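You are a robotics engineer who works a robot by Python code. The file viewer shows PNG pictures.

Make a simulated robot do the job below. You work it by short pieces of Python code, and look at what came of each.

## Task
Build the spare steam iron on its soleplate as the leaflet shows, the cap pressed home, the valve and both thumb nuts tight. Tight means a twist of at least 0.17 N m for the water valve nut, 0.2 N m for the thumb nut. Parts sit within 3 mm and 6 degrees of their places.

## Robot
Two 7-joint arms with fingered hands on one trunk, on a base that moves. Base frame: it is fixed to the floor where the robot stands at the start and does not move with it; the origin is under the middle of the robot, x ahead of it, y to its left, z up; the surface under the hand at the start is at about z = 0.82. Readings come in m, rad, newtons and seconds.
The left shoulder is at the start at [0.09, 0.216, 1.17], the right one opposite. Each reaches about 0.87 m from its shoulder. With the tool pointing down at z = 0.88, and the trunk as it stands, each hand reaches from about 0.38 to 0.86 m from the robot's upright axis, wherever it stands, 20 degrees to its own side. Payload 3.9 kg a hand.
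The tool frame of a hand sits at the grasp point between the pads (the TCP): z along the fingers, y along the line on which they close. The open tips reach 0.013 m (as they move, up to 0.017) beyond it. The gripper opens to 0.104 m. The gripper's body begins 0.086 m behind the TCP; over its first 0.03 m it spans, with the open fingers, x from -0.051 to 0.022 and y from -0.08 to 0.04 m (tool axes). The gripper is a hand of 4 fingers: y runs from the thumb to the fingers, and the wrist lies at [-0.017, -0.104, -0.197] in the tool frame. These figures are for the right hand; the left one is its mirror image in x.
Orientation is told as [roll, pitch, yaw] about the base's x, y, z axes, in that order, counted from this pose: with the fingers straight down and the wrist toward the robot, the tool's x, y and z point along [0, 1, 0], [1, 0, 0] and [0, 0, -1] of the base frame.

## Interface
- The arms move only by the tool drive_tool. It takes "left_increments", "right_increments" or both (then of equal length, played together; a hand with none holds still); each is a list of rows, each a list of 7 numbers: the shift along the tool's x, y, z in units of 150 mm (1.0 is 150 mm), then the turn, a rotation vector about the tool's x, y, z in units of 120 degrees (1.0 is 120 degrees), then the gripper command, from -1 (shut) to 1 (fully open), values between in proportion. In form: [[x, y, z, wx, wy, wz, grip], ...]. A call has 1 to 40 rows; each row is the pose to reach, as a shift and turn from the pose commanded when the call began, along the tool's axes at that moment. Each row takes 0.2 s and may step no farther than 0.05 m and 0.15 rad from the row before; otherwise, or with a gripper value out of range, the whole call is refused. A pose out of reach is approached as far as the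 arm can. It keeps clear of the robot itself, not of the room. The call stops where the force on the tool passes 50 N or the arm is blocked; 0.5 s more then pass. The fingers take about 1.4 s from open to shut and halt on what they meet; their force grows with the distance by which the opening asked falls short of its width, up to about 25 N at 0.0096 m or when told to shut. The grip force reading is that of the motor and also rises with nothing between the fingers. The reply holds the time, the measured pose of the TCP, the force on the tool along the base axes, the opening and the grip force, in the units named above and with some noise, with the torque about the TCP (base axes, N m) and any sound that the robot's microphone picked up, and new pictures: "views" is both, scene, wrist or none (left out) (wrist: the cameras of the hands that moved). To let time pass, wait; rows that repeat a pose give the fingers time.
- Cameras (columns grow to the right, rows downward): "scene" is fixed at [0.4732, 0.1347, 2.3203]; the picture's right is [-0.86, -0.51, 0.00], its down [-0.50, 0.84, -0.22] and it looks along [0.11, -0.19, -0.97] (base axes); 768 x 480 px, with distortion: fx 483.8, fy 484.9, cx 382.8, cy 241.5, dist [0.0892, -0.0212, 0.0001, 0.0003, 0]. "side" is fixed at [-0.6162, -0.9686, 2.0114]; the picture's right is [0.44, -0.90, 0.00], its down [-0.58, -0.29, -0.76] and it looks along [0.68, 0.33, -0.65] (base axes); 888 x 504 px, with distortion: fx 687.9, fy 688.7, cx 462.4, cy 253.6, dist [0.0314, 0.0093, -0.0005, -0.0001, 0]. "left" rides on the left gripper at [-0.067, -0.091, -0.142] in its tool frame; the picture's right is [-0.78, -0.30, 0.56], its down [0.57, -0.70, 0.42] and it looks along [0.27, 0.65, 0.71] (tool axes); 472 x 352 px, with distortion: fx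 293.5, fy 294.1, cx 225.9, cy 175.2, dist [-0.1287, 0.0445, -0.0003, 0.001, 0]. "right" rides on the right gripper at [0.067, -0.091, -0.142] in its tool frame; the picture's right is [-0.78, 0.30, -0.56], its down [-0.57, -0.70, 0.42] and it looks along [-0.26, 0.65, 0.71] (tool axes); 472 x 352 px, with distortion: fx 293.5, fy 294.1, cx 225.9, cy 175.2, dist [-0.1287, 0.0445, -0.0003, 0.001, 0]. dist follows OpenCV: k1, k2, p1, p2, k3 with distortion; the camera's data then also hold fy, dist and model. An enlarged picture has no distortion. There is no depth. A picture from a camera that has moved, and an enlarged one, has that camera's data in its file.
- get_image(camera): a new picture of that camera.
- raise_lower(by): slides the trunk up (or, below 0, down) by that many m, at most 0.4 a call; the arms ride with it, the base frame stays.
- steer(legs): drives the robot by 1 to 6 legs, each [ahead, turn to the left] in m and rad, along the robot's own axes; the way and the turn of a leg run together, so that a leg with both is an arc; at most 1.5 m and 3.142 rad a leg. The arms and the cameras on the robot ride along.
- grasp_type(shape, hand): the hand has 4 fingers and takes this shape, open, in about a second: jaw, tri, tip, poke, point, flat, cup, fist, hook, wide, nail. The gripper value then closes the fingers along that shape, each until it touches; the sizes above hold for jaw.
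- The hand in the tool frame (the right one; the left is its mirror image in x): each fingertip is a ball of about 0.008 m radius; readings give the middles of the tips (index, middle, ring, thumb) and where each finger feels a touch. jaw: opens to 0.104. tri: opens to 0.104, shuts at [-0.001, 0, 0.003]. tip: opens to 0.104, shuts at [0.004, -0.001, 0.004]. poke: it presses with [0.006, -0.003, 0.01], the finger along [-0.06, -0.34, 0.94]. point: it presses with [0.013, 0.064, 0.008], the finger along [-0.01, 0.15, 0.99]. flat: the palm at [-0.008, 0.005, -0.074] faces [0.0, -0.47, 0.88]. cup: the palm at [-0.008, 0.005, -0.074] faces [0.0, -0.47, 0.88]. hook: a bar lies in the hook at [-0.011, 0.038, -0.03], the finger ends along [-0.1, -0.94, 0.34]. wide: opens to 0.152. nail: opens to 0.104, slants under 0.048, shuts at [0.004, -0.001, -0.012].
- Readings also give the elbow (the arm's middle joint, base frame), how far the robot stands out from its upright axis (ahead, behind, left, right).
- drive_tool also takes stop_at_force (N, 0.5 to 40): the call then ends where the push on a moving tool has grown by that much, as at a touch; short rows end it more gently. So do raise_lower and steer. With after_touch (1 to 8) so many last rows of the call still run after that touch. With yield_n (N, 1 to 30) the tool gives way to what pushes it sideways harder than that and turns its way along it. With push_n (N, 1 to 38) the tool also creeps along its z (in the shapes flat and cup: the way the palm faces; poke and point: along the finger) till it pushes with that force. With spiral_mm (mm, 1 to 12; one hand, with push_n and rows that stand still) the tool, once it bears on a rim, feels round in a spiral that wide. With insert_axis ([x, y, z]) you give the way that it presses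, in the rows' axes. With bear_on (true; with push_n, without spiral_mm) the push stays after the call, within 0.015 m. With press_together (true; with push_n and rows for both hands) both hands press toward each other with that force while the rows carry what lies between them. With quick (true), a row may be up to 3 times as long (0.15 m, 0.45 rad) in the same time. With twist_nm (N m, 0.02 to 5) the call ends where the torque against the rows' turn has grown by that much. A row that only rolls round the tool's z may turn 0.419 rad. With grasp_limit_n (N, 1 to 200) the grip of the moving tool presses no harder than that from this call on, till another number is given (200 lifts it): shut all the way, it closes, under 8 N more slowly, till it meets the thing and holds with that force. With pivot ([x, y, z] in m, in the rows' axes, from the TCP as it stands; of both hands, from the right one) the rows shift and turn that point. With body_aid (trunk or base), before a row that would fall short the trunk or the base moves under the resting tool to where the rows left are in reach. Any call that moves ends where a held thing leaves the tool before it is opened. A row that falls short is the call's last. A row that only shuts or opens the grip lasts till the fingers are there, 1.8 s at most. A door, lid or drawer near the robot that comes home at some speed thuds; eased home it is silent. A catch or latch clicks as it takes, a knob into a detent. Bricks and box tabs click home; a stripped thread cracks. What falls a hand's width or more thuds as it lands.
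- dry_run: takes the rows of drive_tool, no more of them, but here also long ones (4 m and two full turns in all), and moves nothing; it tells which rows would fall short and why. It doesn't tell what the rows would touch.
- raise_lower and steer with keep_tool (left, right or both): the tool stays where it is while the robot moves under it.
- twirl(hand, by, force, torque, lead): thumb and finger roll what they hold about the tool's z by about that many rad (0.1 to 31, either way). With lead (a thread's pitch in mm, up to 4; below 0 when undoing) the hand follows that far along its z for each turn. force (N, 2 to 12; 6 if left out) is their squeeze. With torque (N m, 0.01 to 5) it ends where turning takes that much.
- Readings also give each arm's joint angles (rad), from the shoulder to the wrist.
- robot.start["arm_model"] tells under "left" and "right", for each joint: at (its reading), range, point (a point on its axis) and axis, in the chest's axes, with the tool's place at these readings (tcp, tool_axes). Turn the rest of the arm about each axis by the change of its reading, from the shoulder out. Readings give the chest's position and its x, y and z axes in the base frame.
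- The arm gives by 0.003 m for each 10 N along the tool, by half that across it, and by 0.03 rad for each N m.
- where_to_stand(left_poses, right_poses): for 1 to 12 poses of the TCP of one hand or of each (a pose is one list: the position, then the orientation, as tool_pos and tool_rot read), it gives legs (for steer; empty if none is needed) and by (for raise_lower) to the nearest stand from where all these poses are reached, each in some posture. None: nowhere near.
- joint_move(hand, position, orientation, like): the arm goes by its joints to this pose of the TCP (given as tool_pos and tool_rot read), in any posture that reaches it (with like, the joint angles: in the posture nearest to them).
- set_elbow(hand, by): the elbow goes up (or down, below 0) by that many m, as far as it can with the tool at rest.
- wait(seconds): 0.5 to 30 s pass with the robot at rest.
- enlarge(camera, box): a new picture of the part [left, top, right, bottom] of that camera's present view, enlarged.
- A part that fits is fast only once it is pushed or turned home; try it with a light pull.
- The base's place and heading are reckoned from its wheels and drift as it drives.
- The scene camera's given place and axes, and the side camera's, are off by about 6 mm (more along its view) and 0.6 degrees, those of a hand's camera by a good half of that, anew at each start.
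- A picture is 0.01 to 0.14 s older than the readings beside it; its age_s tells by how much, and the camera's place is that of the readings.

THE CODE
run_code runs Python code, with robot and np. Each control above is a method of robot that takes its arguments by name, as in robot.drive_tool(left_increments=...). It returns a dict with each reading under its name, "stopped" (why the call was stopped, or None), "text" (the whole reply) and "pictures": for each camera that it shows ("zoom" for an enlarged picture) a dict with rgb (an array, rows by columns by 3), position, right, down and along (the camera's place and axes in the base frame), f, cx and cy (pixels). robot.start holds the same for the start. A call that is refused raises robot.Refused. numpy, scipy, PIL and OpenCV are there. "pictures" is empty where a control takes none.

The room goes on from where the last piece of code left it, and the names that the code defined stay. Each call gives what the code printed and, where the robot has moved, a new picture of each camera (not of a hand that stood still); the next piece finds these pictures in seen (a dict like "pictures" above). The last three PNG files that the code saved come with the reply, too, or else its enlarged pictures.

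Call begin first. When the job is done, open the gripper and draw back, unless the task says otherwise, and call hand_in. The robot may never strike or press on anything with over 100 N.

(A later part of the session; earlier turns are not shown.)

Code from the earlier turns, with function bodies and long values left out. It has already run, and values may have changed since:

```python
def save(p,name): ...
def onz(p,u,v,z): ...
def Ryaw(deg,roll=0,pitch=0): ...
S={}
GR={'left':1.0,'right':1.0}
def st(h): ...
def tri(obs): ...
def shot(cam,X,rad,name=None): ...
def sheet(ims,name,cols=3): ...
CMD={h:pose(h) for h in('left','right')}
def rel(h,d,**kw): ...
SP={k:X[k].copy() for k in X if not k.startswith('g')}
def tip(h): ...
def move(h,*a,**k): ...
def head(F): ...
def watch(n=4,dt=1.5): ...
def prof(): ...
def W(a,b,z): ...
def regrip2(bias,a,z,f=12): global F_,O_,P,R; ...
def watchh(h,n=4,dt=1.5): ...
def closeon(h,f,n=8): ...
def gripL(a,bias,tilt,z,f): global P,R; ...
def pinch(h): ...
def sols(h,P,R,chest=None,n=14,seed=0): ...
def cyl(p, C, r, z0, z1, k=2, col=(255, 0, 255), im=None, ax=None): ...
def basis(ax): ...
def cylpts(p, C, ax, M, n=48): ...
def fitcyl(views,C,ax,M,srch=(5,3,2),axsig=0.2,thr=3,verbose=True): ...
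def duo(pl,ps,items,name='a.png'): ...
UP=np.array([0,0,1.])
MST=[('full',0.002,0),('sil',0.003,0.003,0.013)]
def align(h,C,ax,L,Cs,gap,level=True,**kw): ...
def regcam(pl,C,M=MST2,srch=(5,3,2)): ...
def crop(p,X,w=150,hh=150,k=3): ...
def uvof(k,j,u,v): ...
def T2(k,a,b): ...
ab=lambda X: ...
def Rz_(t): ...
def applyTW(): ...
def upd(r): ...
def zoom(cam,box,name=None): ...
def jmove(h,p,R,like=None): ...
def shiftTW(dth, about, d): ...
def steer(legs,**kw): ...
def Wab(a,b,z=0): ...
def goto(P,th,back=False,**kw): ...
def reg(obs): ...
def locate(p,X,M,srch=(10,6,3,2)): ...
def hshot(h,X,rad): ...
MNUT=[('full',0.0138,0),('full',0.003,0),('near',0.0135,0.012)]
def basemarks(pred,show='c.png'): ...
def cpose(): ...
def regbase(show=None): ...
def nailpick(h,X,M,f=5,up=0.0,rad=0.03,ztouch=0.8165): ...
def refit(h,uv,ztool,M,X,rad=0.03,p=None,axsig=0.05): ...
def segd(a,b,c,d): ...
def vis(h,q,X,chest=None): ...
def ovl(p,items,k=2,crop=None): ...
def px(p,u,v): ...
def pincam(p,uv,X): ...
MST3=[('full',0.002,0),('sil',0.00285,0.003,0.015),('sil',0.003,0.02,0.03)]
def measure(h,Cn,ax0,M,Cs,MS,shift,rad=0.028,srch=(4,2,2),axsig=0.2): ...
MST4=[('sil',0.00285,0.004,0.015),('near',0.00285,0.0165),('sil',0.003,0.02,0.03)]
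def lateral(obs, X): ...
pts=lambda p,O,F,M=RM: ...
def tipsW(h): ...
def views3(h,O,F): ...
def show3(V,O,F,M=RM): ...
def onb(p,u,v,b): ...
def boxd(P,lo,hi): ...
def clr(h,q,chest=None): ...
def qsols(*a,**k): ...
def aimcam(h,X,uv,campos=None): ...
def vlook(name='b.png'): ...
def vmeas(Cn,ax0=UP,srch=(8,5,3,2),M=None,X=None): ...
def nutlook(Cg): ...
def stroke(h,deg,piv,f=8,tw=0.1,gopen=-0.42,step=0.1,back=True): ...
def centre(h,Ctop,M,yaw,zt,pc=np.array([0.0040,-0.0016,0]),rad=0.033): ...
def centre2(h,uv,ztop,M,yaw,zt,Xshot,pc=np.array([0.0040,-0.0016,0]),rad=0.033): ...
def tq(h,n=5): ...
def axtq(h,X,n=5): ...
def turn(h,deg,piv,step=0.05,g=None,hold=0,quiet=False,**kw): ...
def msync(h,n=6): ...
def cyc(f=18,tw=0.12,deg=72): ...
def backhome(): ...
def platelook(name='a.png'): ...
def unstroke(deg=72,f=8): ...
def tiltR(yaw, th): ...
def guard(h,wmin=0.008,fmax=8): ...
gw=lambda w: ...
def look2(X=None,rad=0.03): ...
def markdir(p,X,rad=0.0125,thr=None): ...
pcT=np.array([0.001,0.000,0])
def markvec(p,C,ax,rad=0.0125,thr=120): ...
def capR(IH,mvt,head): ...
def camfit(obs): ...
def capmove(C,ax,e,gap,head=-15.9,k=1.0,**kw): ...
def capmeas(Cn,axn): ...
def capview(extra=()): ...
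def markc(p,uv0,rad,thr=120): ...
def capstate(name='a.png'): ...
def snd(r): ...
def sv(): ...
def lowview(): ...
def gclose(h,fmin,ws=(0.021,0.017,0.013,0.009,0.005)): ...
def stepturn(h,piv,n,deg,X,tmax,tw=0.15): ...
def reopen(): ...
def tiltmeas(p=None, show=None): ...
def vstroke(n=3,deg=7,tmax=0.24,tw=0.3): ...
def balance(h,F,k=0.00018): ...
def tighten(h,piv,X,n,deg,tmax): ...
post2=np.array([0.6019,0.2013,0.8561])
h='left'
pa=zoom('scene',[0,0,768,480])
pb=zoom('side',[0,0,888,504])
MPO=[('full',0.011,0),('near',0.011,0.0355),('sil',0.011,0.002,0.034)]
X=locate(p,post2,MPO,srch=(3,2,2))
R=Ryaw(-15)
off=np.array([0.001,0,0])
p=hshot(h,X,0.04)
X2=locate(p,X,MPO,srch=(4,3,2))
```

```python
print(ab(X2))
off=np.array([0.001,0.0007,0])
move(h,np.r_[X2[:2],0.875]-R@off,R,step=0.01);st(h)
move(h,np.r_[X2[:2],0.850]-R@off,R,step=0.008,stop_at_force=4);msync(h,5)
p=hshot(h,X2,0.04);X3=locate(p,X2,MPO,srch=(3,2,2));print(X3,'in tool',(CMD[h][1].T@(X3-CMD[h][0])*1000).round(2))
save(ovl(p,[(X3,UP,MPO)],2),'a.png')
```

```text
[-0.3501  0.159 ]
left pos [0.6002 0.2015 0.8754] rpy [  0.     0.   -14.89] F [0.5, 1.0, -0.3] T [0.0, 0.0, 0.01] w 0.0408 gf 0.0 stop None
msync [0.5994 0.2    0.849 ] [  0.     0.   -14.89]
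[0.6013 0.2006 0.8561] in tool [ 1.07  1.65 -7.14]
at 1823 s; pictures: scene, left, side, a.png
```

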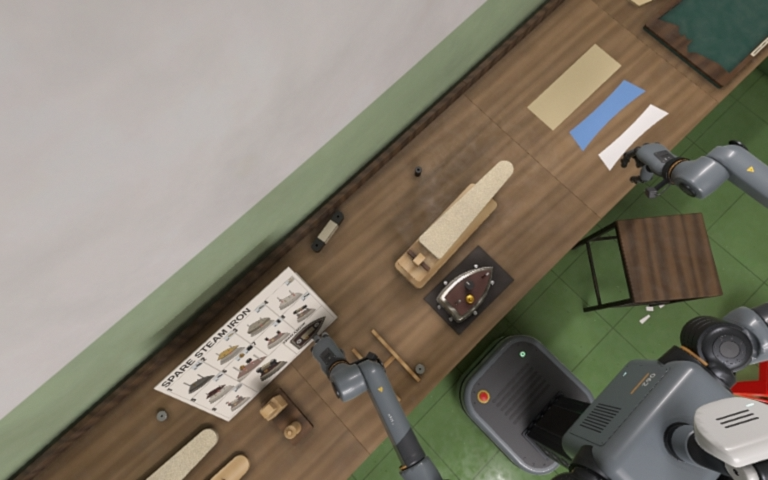

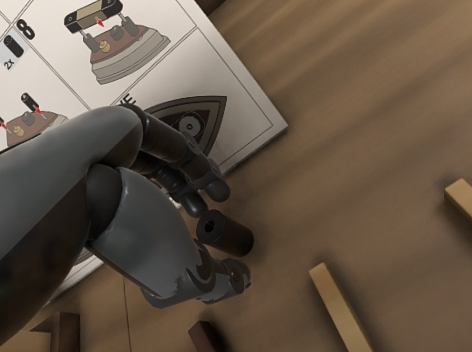

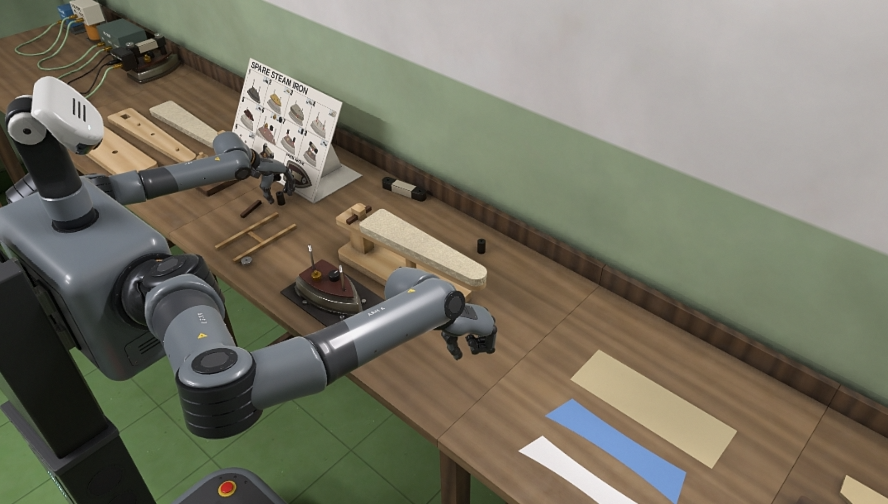

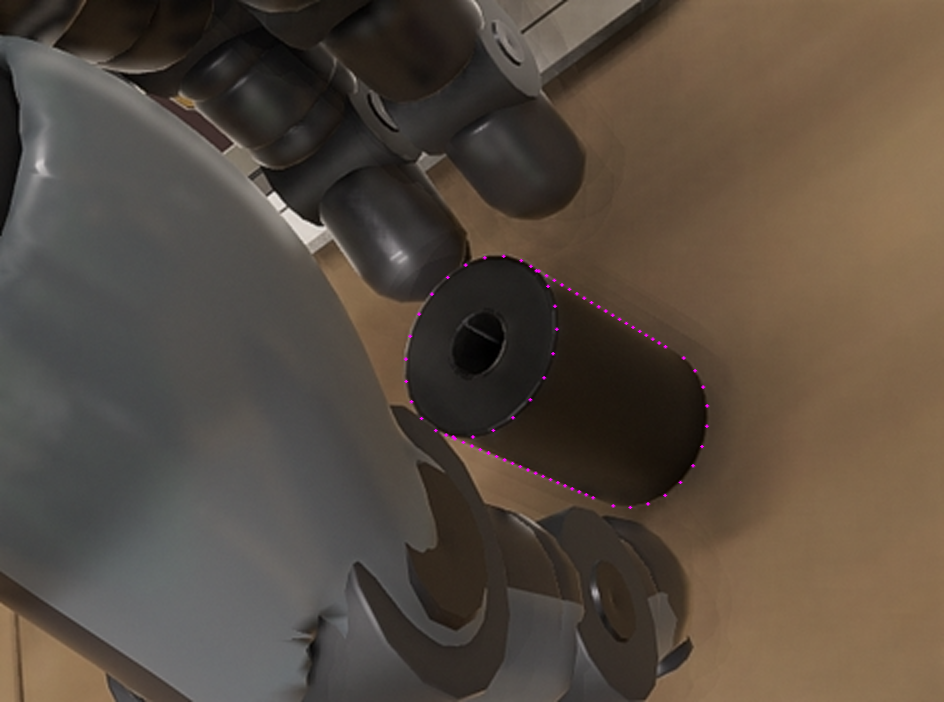

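```python
closeon(h,5);closeon(h,12,n=3)
p=hshot(h,X3,0.04);C,ax=fitcyl([p],X3,UP,MPO,srch=(4,3,2))
a1=ovl(p,[(C,ax,MPO)],2)
rel(h,[0,0,0.03],step=0.008);msync(h,4);tip(h)
p2=hshot(h,X3+[0,0,0.03],0.04);C2,ax2=fitcyl([p2],X3+[0,0,0.03],ax,MPO,srch=(4,3,2))
print('in tool',(CMD[h][1].T@(C2-CMD[h][0])*1000).round(2))
sheet([a1,ovl(p2,[(C2,ax2,MPO)],2)],'a.png',2)
```

```text
left pos [0.6003 0.2006 0.8487] rpy [  0.    -0.06 -14.89] F [1.0, 0.2, 0.6] T [0.01, 0.0, 0.03] w 0.0115 gf 5.4 stop None
 tips [[-0.0075, 0.0107, 0.0035], [0.0108, 0.0131, 0.004], [0.0306, -0.0043, -0.0621], [-0.0007, -0.0188, 0.0039]] touch [[-0.005, 0.0055, 0.0039], [0.0085, 0.0063, 0.0037], None, [0.0015, -0.0113, 0.0031]]
left pos [0.6003 0.2006 0.8485] rpy [  0.     0.   -14.89] F [0.5, 0.0, 0.9] T [-0.01, -0.02, -0.02] w 0.0118 gf 12.1 stop None
 tips [[-0.0075, 0.01, 0.0044], [0.0108, 0.0127, 0.0034], [0.0299, -0.005, -0.0643], [0.0002, -0.0179, 0.0034]] touch [[-0.005, 0.0055, 0.004], [0.01, 0.0077, 0.0034], None, [0.0026, -0.0119, 0.0024]]
fit C [0.6037 0.2009 0.8535] tilt xy deg [ 1.2 -3. ] med res px 0.66
msync [0.6004 0.2013 0.8792] [  0.     0.   -14.89]
 tips [[-0.0085, 0.0104, 0.0052], [0.0108, 0.0127, 0.0034], [0.0302, -0.0039, -0.0633], [0.0, -0.018, 0.0026]] touch [[-0.0054, 0.005, 0.0035], [0.0097, 0.0072, 0.0038], None, [0.0018, -0.0126, 0.0034]]
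fit C [0.606  0.2028 0.8813] tilt xy deg [ 3.6 -1.8] med res px 0.88
in tool [ 2.83  5.05 -2.12]
at 1830 s; pictures: scene, left, side, a.png
```

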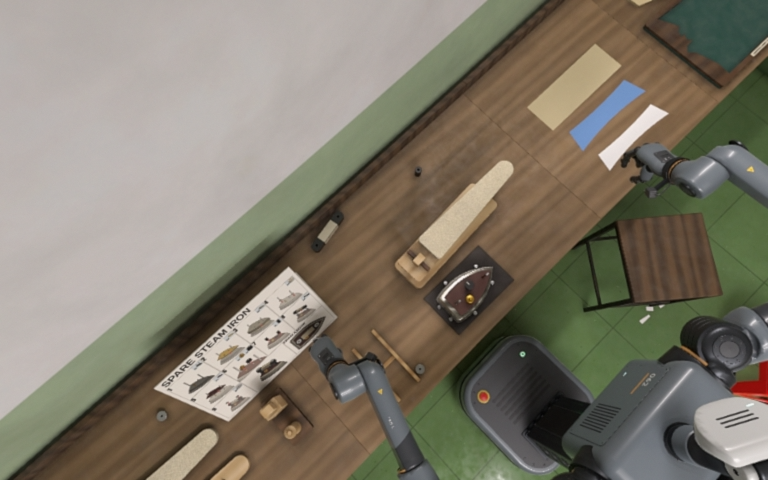

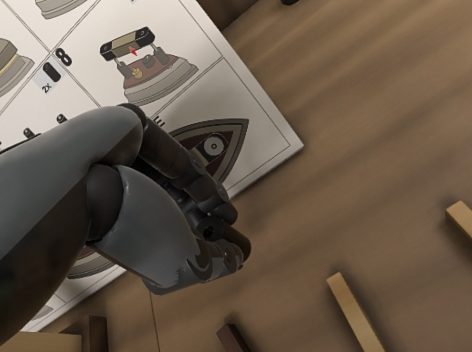

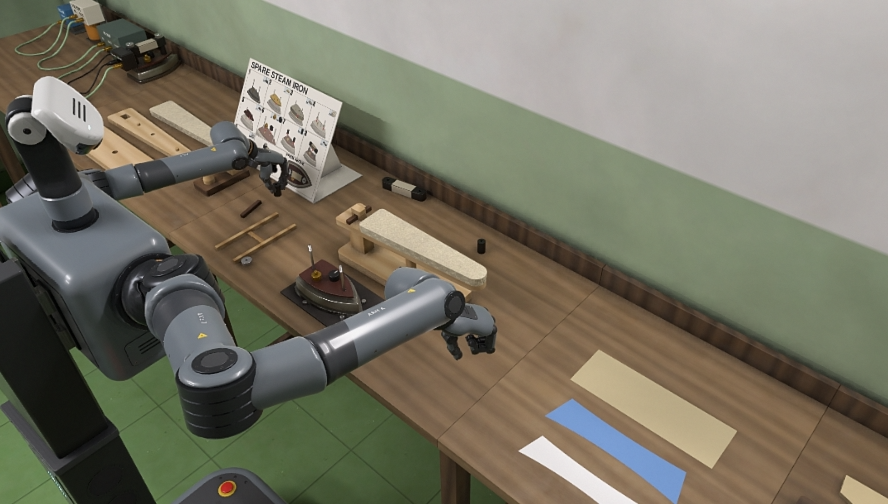

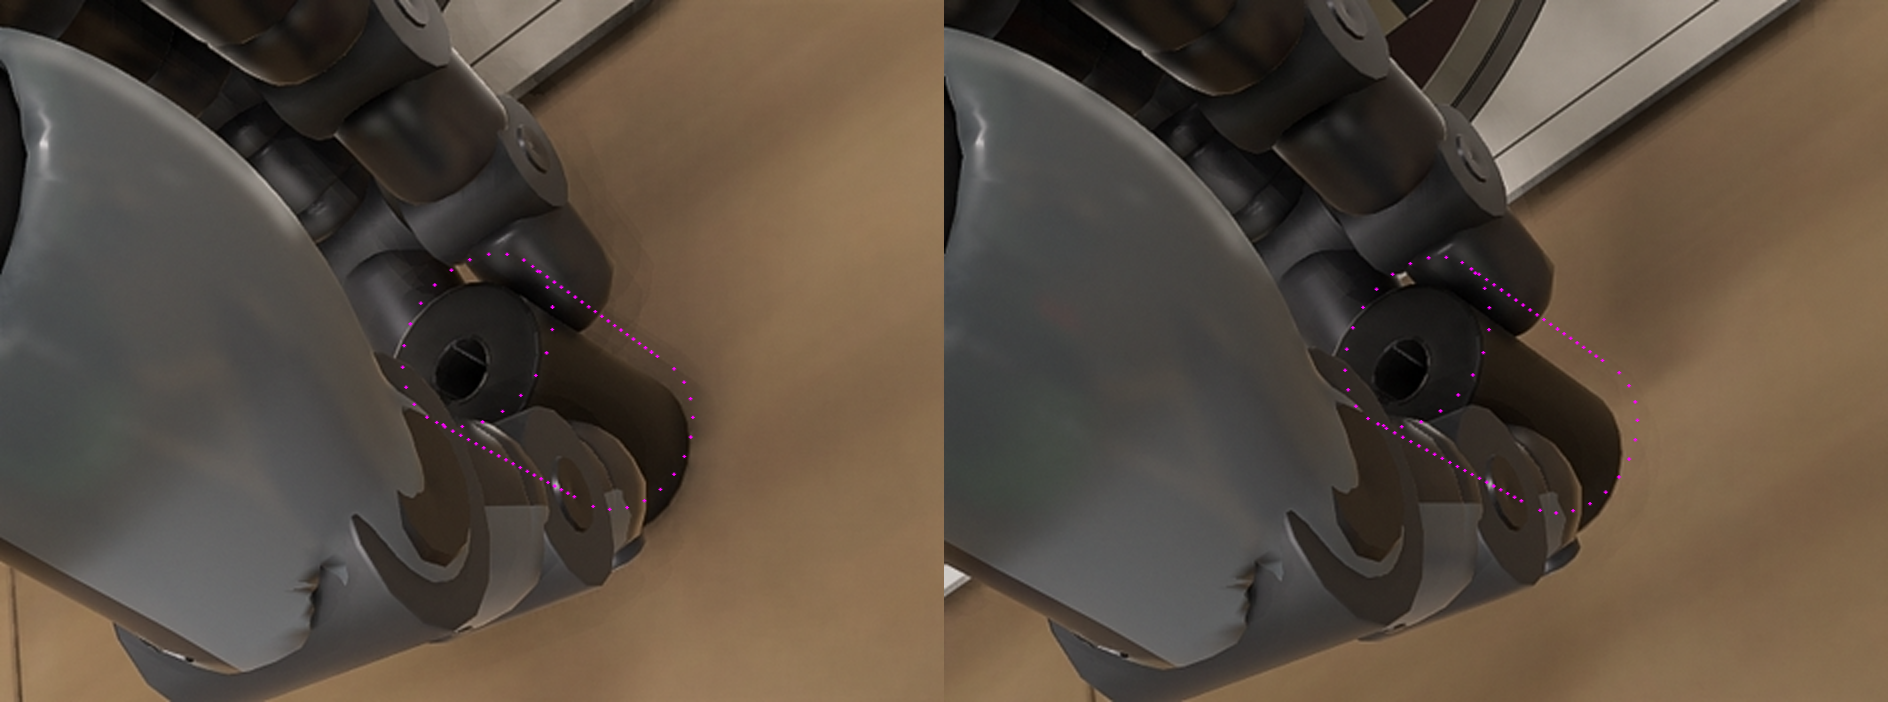

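```python
ovl(p2,[(C2,ax2,MPO)],2)
Ct=onz(p2,*px(p2,459,370),CMD[h][0][2]+0.0074);print((CMD[h][1].T@(Ct-CMD[h][0])*1000).round(2))
ps=shot('side',Ct,0.04)
C2,ax2=fitcyl([p2],Ct,UP,MPO,srch=(2,1.5,1));inh=CMD[h][1].T@(C2-CMD[h][0]);print(inh*1000)
a1=ovl(p2,[(C2,ax2,MPO)],2)
inh=CMD[h][1].T@(Ct-CMD[h][0])
Rp=Ryaw(-25);Pp=np.r_[SP['R'][:2],0]-Rp@np.r_[inh[:2],0]
move(h,[Pp[0],Pp[1],1.02],Rp,via=[(np.r_[CMD[h][0][:2]-[0.02,0.01],1.0],R)],step=0.025,check=True);msync(h,4);tip(h)
print(clr(h,S[h+'_joints']) if h+'_joints' in S else [k for k in S])
Cn=CMD[h][0]+CMD[h][1]@inh
pl=hshot(h,(Cn+SP['R'])/2,0.05);ps=shot('side',(Cn+SP['R'])/2,0.05)
save(a1,'b.png');duo(pl,ps,[(Cn,UP,MPO),(SP['R'],UP,MST4)])
```

```text
[ 2.86 -1.36 -7.4 ]
fit C [0.6019 0.2054 0.8842] tilt xy deg [ 0.3 -1.9] med res px 0.45
[ 4.2913  0.3491 -5.0451]
msync [ 0.3518 -0.0971  1.0204] [  0.06  -0.29 -25.09]
 tips [[-0.0079, 0.01, 0.0045], [0.0108, 0.0127, 0.0034], [0.0302, -0.0039, -0.0633], [-0.0007, -0.0161, 0.0031]] touch [[-0.0052, 0.0056, 0.0039], [0.0098, 0.007, 0.0036], None, [0.0017, -0.0115, 0.0032]]
['stopped', 'text', 'time', 'left_tool_pos', 'left_tool_rot', 'left_ft_force', 'left_torque', 'left_grip_width', 'left_finger_force', 'left_shape', 'left_fingertips', 'left_joint angles', 'left_elbow', 'right_tool_pos', 'right_tool_rot', 'right_ft_force', 'right_torque', 'right_grip_width', 'right_finger_force', 'right_shape', 'right_fingertips', 'right_joint angles', 'right_elbow', 'trunk travel left (down, up)', 'robot x, y, heading', 'stands out', 'chest position', 'chest axes', 'arm_model', 'left_mean force', 'right_mean force', "right joints allow a turn about the tool's z of", "left joints allow a turn about the tool's z of", 'stopped in row 8 (right hand)', 'right hand out of reach, approached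 as far as the arm can', 'stopped in row 6 (right hand)', 'stopped in row 7 (right hand)', 'stopped in row 9 (right hand)', 'stopped in row 5 (right hand)', 'stopped in row 24 (right hand)', 'stopped in row 18 (right hand)', 'stopped in row 4 (right hand)', 'stopped in row 10 (right hand)', 'stopped in row 3 (left hand)', 'stopped in row 28 (left hand)', 'stopped in row 12 (right hand)', 'stopped in row 10 (left hand)', 'stopped in row 11 (left hand)', 'stopped in row 13 (right hand)', 'fingers rolled', 'strokes', 'stopped in row 15 (left hand)', 'left_still pressing with', 'stopped in row 12 (left hand)', 'stopped in row 7 (left hand)', 'heard', 'stopped in row 22 (left hand)', 'stopped in row 16 (left hand)', 'stopped in row 14 (left hand)', 'left_touch']
at 1836 s; pictures: scene, left, side, b.png, a.png
```

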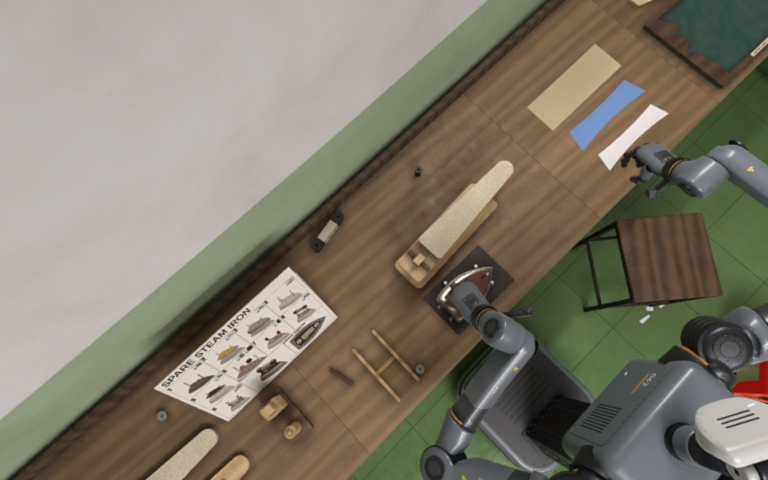

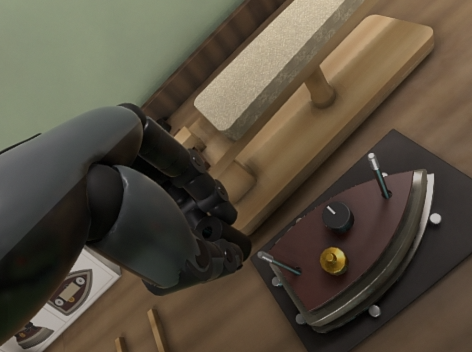

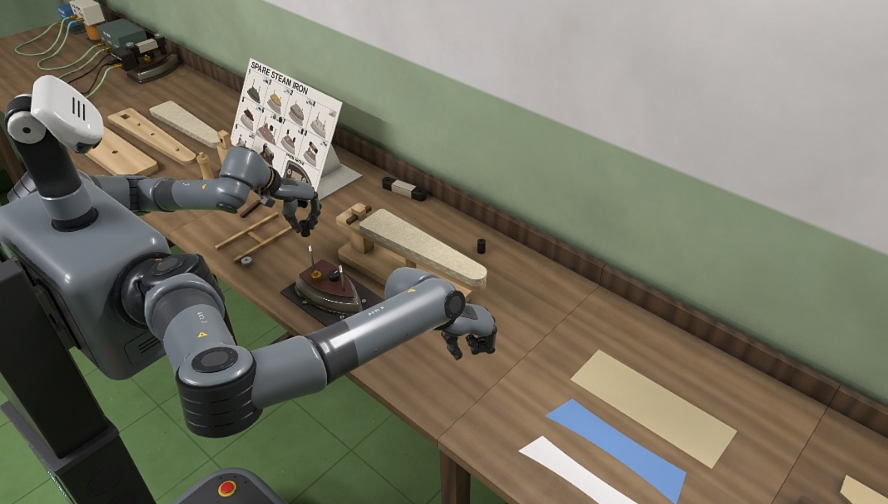

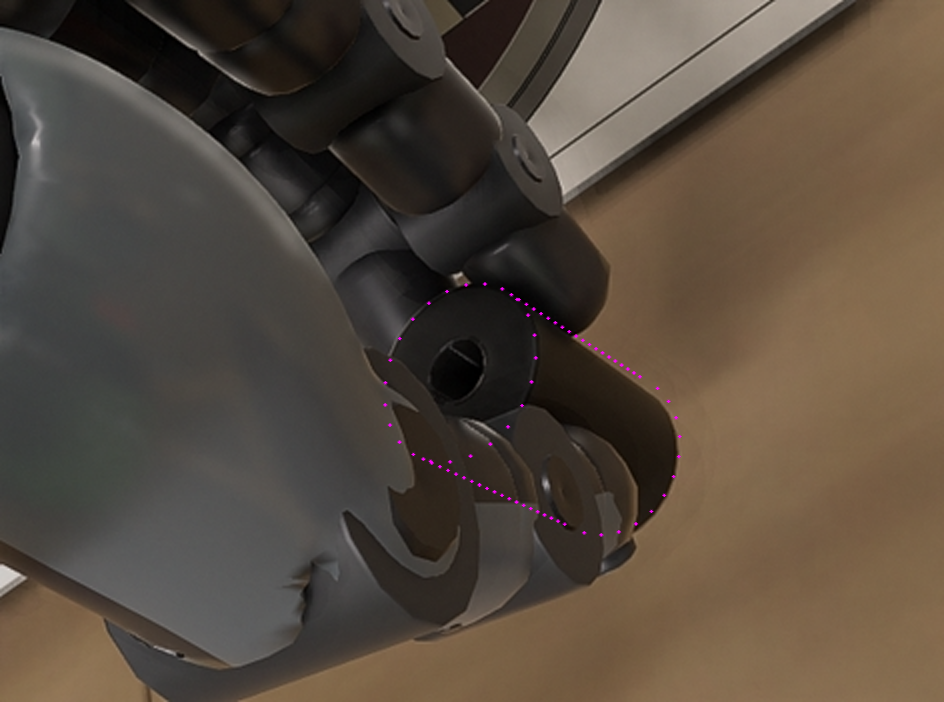

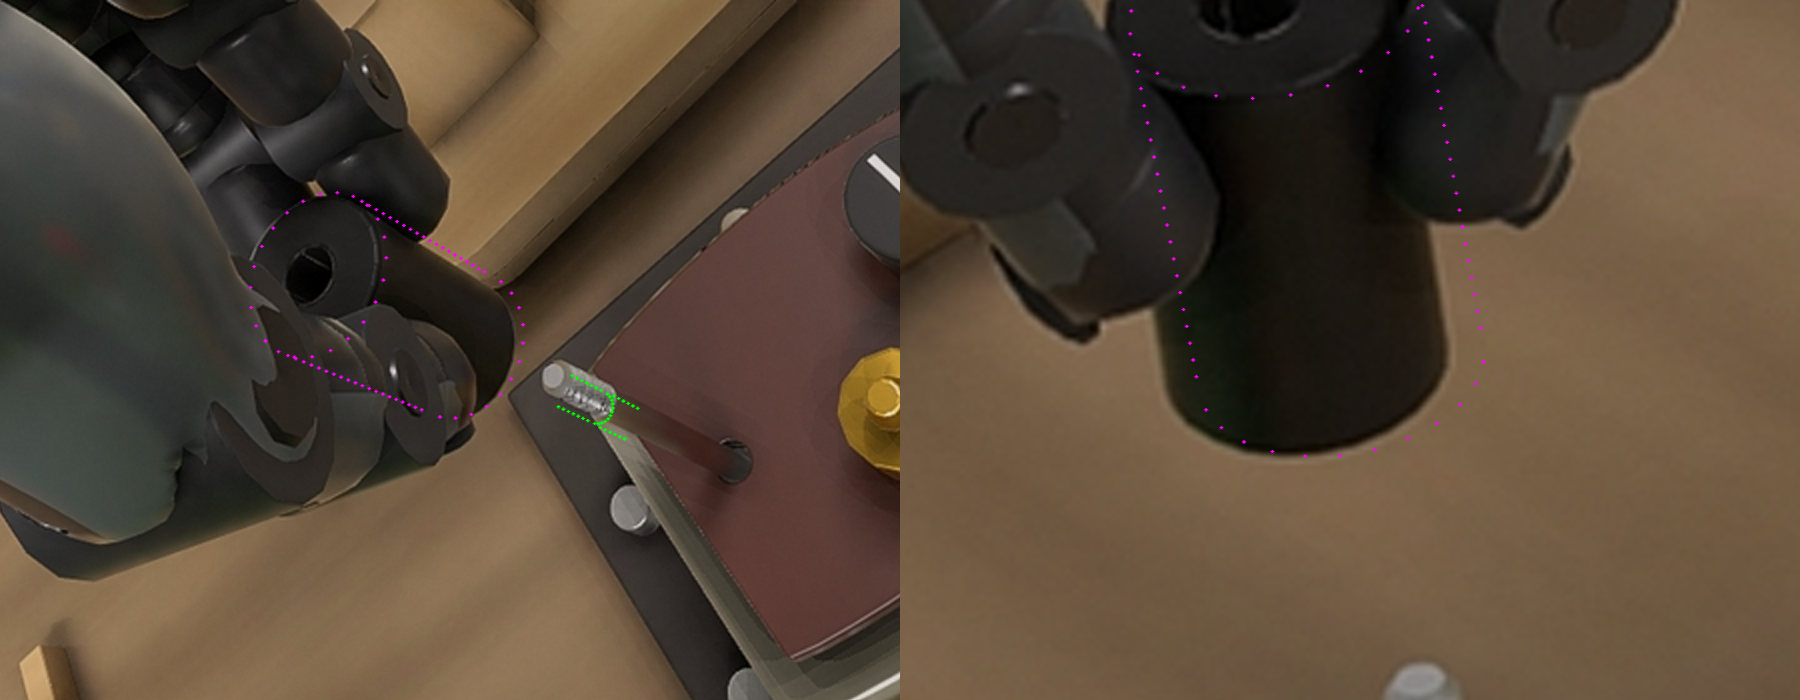

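```python
ql=pincam(pl,px(pl,553,378),SP['R']);qs=pincam(ps,px(ps,519,680),SP['R'])
MPOs=[('near',0.011,0),('near',0.011,0.0355),('sil',0.011,0.022,0.034),('full',0.0037,0)]
Ct,res=tri([(ql,px(pl,309,274)),(qs,px(ps,346,2))]);print(Ct,res)
C,ax=fitcyl([ql,qs],Ct,UP,MPOs,srch=(4,3,2,1.5))
print('bottom - stud',((C-ax*0.0355-SP['R'])*1000).round(2),'in tool',(CMD[h][1].T@(C-CMD[h][0])*1000).round(2))
sheet([ovl(ql,[(C,ax,MPOs),(SP['R'],UP,MST4)],2),ovl(qs,[(C,ax,MPOs),(SP['R'],UP,MST4)],2)],'a.png',2);print(qs['rgb'].shape)
```

```text
pin shift [-0.7   0.87 -0.3 ]
pin shift [ 0.15 -0.24 -0.06]
[ 0.3508 -0.0926  1.0287] [0. 0.]
fit C [ 0.3516 -0.0922  1.0277] tilt xy deg [ 0.5 -1.2] med res px 0.38
bottom - stud [-3.14  2.5  33.96] in tool [ 4.4  -2.28 -7.35]
(505, 888, 3)
at 1836 s; pictures: none, as the robot has not moved
```

```python
import os;print(os.getcwd())
Cn=align(h,C,ax,0.0355,SP['R'],0.014);msync(h,3)
pl=hshot(h,(Cn+SP['R'])/2,0.04);ps=shot('side',(Cn+SP['R'])/2,0.03)
sheet([ovl(pl,[(Cn,UP,MPOs),(SP['R'],UP,MST4)],2),ovl(ps,[(Cn,UP,MPOs),(SP['R'],UP,MST4)],1.4)],'a.png',2)
```

```text
/workdir/runs/start0
msync [ 0.3546 -0.0983  1.001 ] [ -1.09  -1.15 -25.26]
at 1838 s; pictures: scene, left, side
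```

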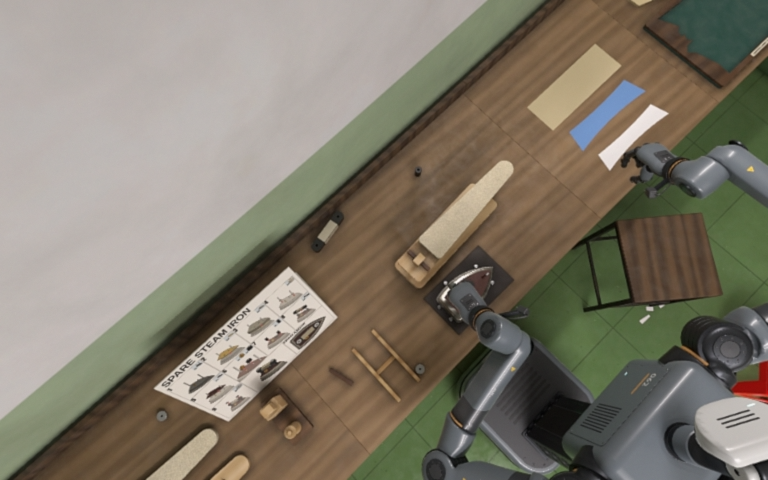

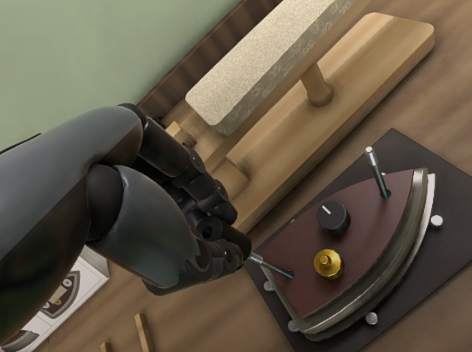

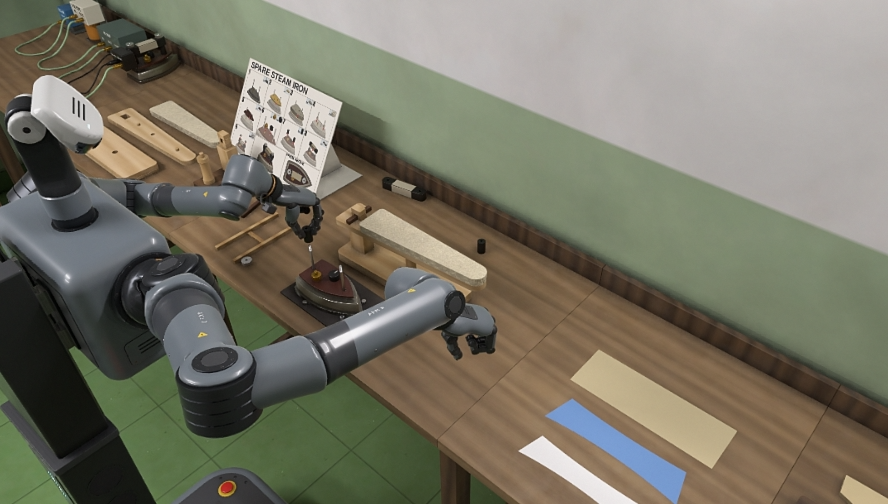

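```python
def duo2(pl,ps,items,name='a.png'):
    sheet([ovl(pl,items,2,(900,700)),ovl(ps,items,1.4,(900,700))],name,2)
duo2(pl,ps,[(Cn,UP,MPOs),(SP['R'],UP,MST4)])
```

```text
at 1838 s; pictures: a.png
```

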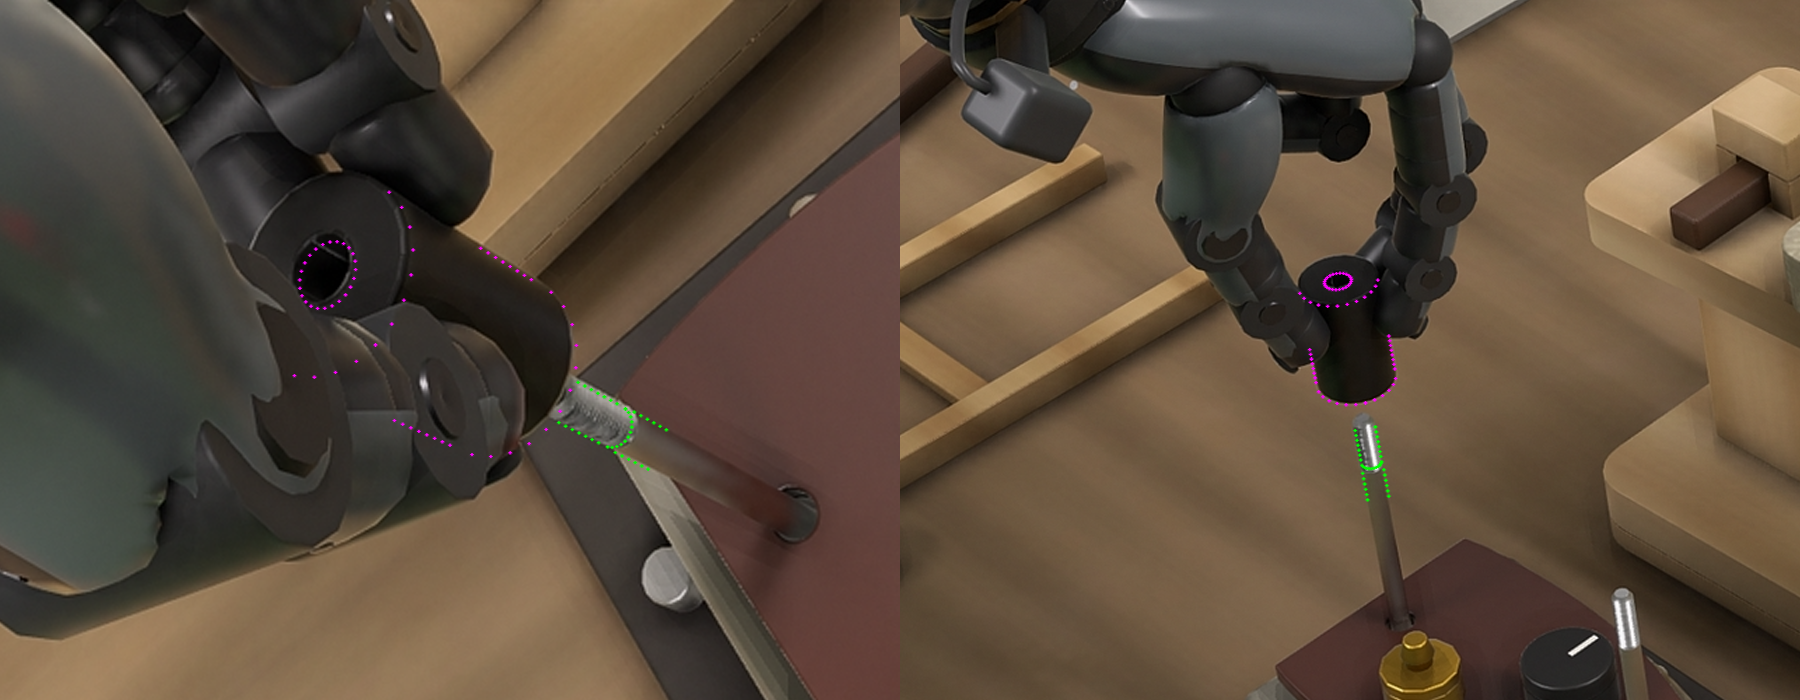

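```python
ql=regcam(pl,SP['R'],MST4,srch=(2,1.5,1));qs=regcam(ps,SP['R'],MST3,srch=(2,1.5,1))
C,ax=fitcyl([ql,qs],Cn,UP,MPOs,srch=(3,2,1.5))
print('bottom - stud',((C-ax*0.0355-SP['R'])*1000).round(2),'in tool',(CMD[h][1].T@(C-CMD[h][0])*1000).round(2))
sheet([ovl(ql,[(C,ax,MPOs),(SP['R'],UP,MST4)],3,(900,700)),ovl(qs,[(C,ax,MPOs),(SP['R'],UP,MST4)],3.5,(900,700))],'a.png',2)
```

```text
cam shift [0.3  0.32 0.23]
cam shift [ 0.24 -0.2   0.06]
fit C [ 0.3559 -0.0936  1.008 ] tilt xy deg [0.5 0.2] med res px 0.55
bottom - stud [ 1.15  0.17 14.31] in tool [ 4.64 -0.71 -7.18]
at 1838 s; pictures: a.png
```

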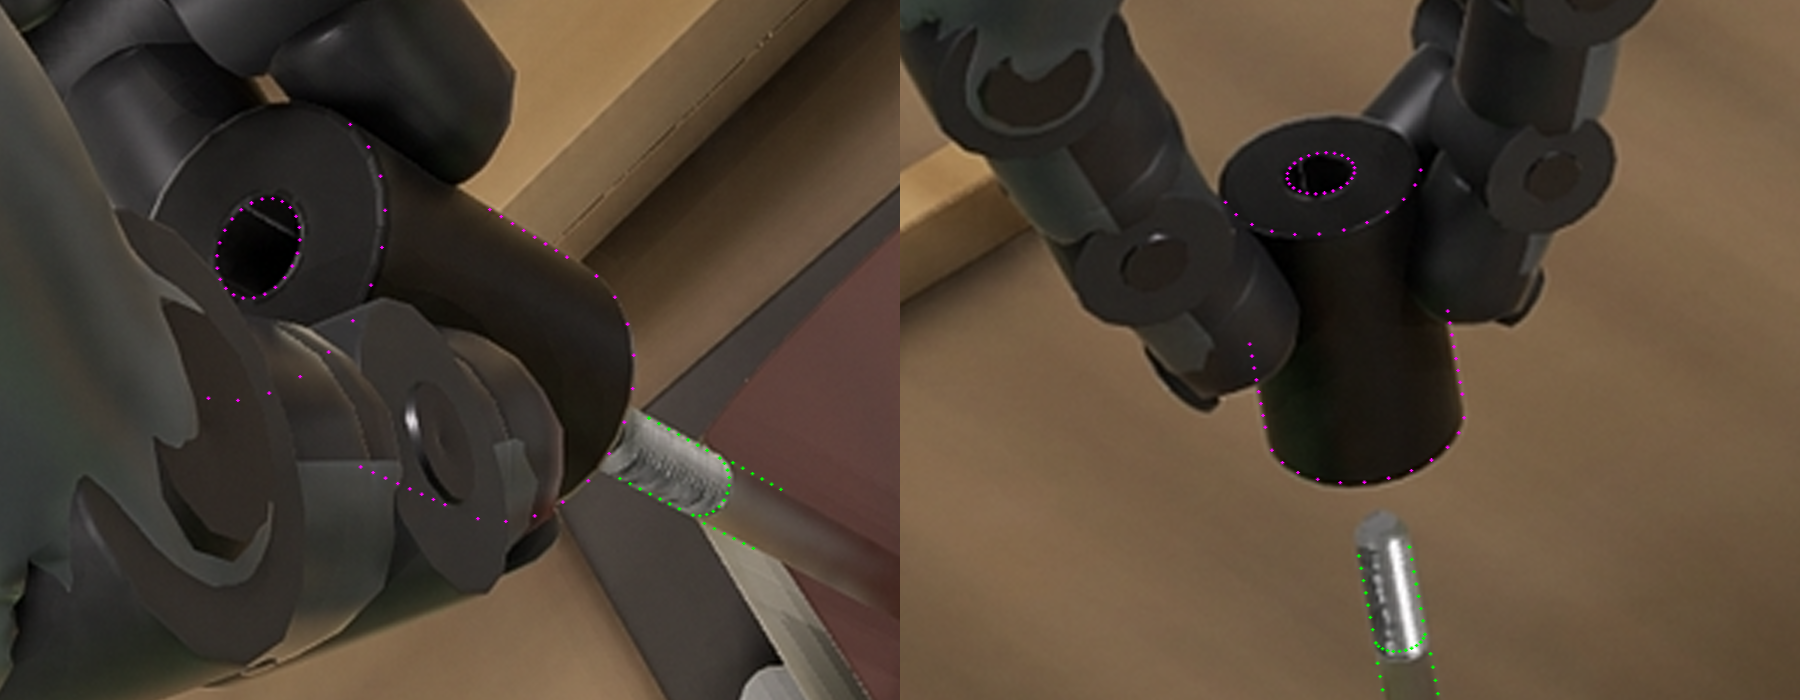

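```python
inh=CMD[h][1].T@(C-CMD[h][0])
rel(h,[-0.001,-0.0001,-0.010],step=0.005);st(h)
rel(h,[0,0,-0.016],step=0.002,stop_at_force=2.5);st(h);msync(h,3)
Cn=CMD[h][0]+CMD[h][1]@inh;print('gap',(Cn[2]-0.0355-SP['R'][2])*1000,Cn)
pl=hshot(h,Cn-[0,0,0.025],0.04);ps=shot('side',Cn-[0,0,0.025],0.03)
sheet([ovl(pl,[(Cn,UP,MPOs),(SP['R'],UP,MST4)],3,(900,700)),ovl(ps,[(Cn,UP,MPOs),(SP['R'],UP,MST4)],3.5,(900,700))],'a.png',2)
```

```text
left pos [ 0.3544 -0.0975  0.9892] rpy [ -1.09  -1.15 -25.26] F [-0.3, -0.2, -0.6] T [-0.02, -0.04, 0.02] w 0.0104 gf 11.9 stop None
left pos [ 0.3537 -0.0976  0.976 ] rpy [ -1.09  -1.15 -25.26] F [0.4, 0.3, -0.6] T [-0.01, -0.02, 0.0] w 0.01 gf 12.2 stop None
msync [ 0.3537 -0.0976  0.9761] [ -1.09  -1.15 -25.26]
gap -10.588905065973208 [ 0.3549 -0.0929  0.9831]
at 1842 s; pictures: scene, left, side, a.png
```

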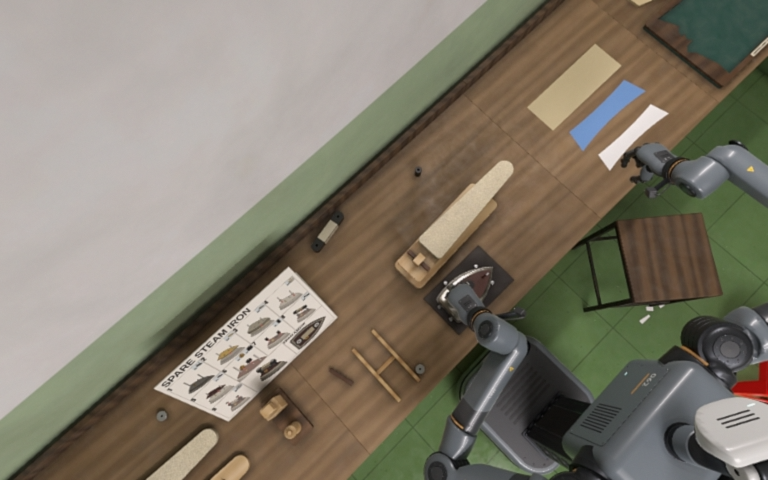

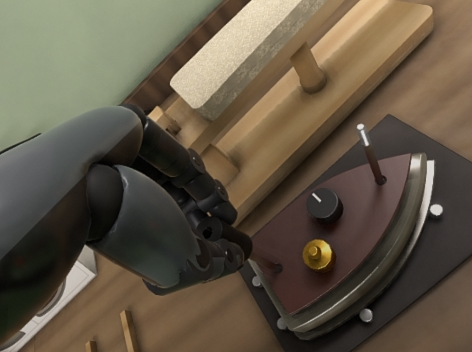

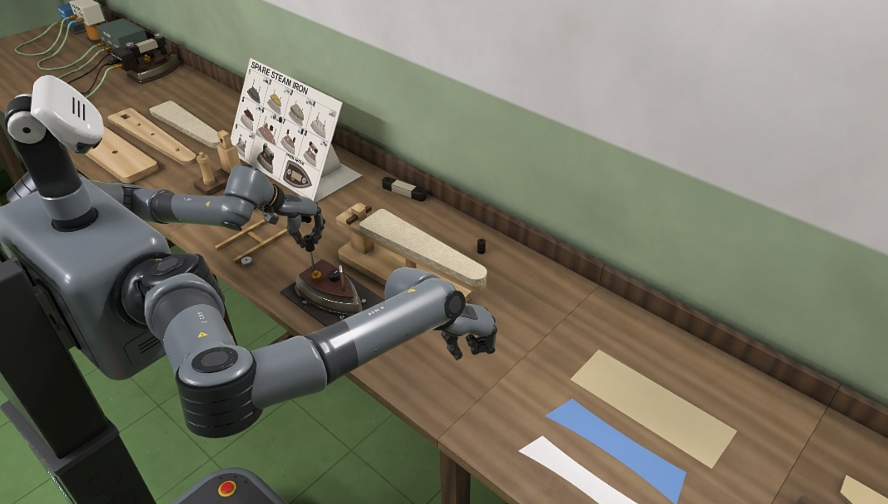

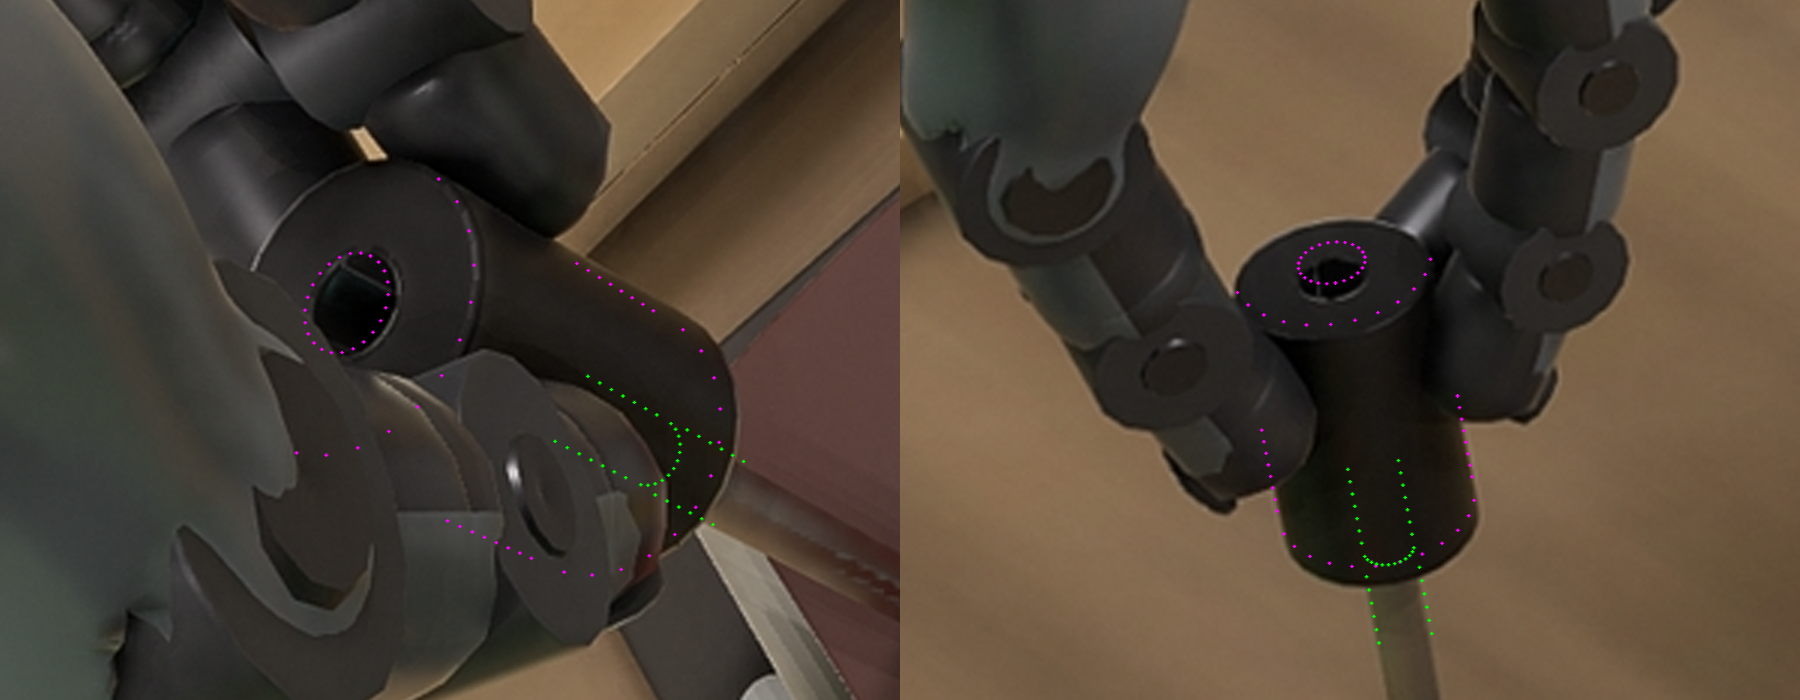

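```python
for i in range(3):
    r=rel(h,[0,0,-0.018],step=0.003,stop_at_force=3);st(h)
    if r['stopped']:break
msync(h,3);Cn=CMD[h][0]+CMD[h][1]@inh;print('gap',(Cn[2]-0.0355-0.8815)*1000,Cn)
pl=hshot(h,Cn-[0,0,0.025],0.05);ps=shot('side',Cn-[0,0,0.025],0.03)
sheet([ovl(pl,[(Cn,UP,MPOs)],2,(900,700)),ovl(ps,[(Cn,UP,MPOs)],2,(900,700))],'a.png',2)
```

```text
STOPPED stopped in row 4 (left hand): the force on the tool changed by as much as was asked; the commanded pose now lies on the row's line, as far along as the tool got
left pos [ 0.3534 -0.0987  0.969 ] rpy [ -1.09  -1.15 -25.26] F [0.2, 0.3, -0.7] T [0.0, -0.02, -0.02] w 0.0101 gf 12.1 stop stopped in row 4 (left hand): the force on the tool changed by as much as was asked; the commanded pose now lies on the row's line, as far along as the tool got
msync [ 0.3537 -0.0982  0.9692] [ -1.09  -1.15 -25.26]
gap 59.276986041188586 [ 0.355  -0.0936  0.9763]
at 1844 s; pictures: scene, left, side, a.png
```

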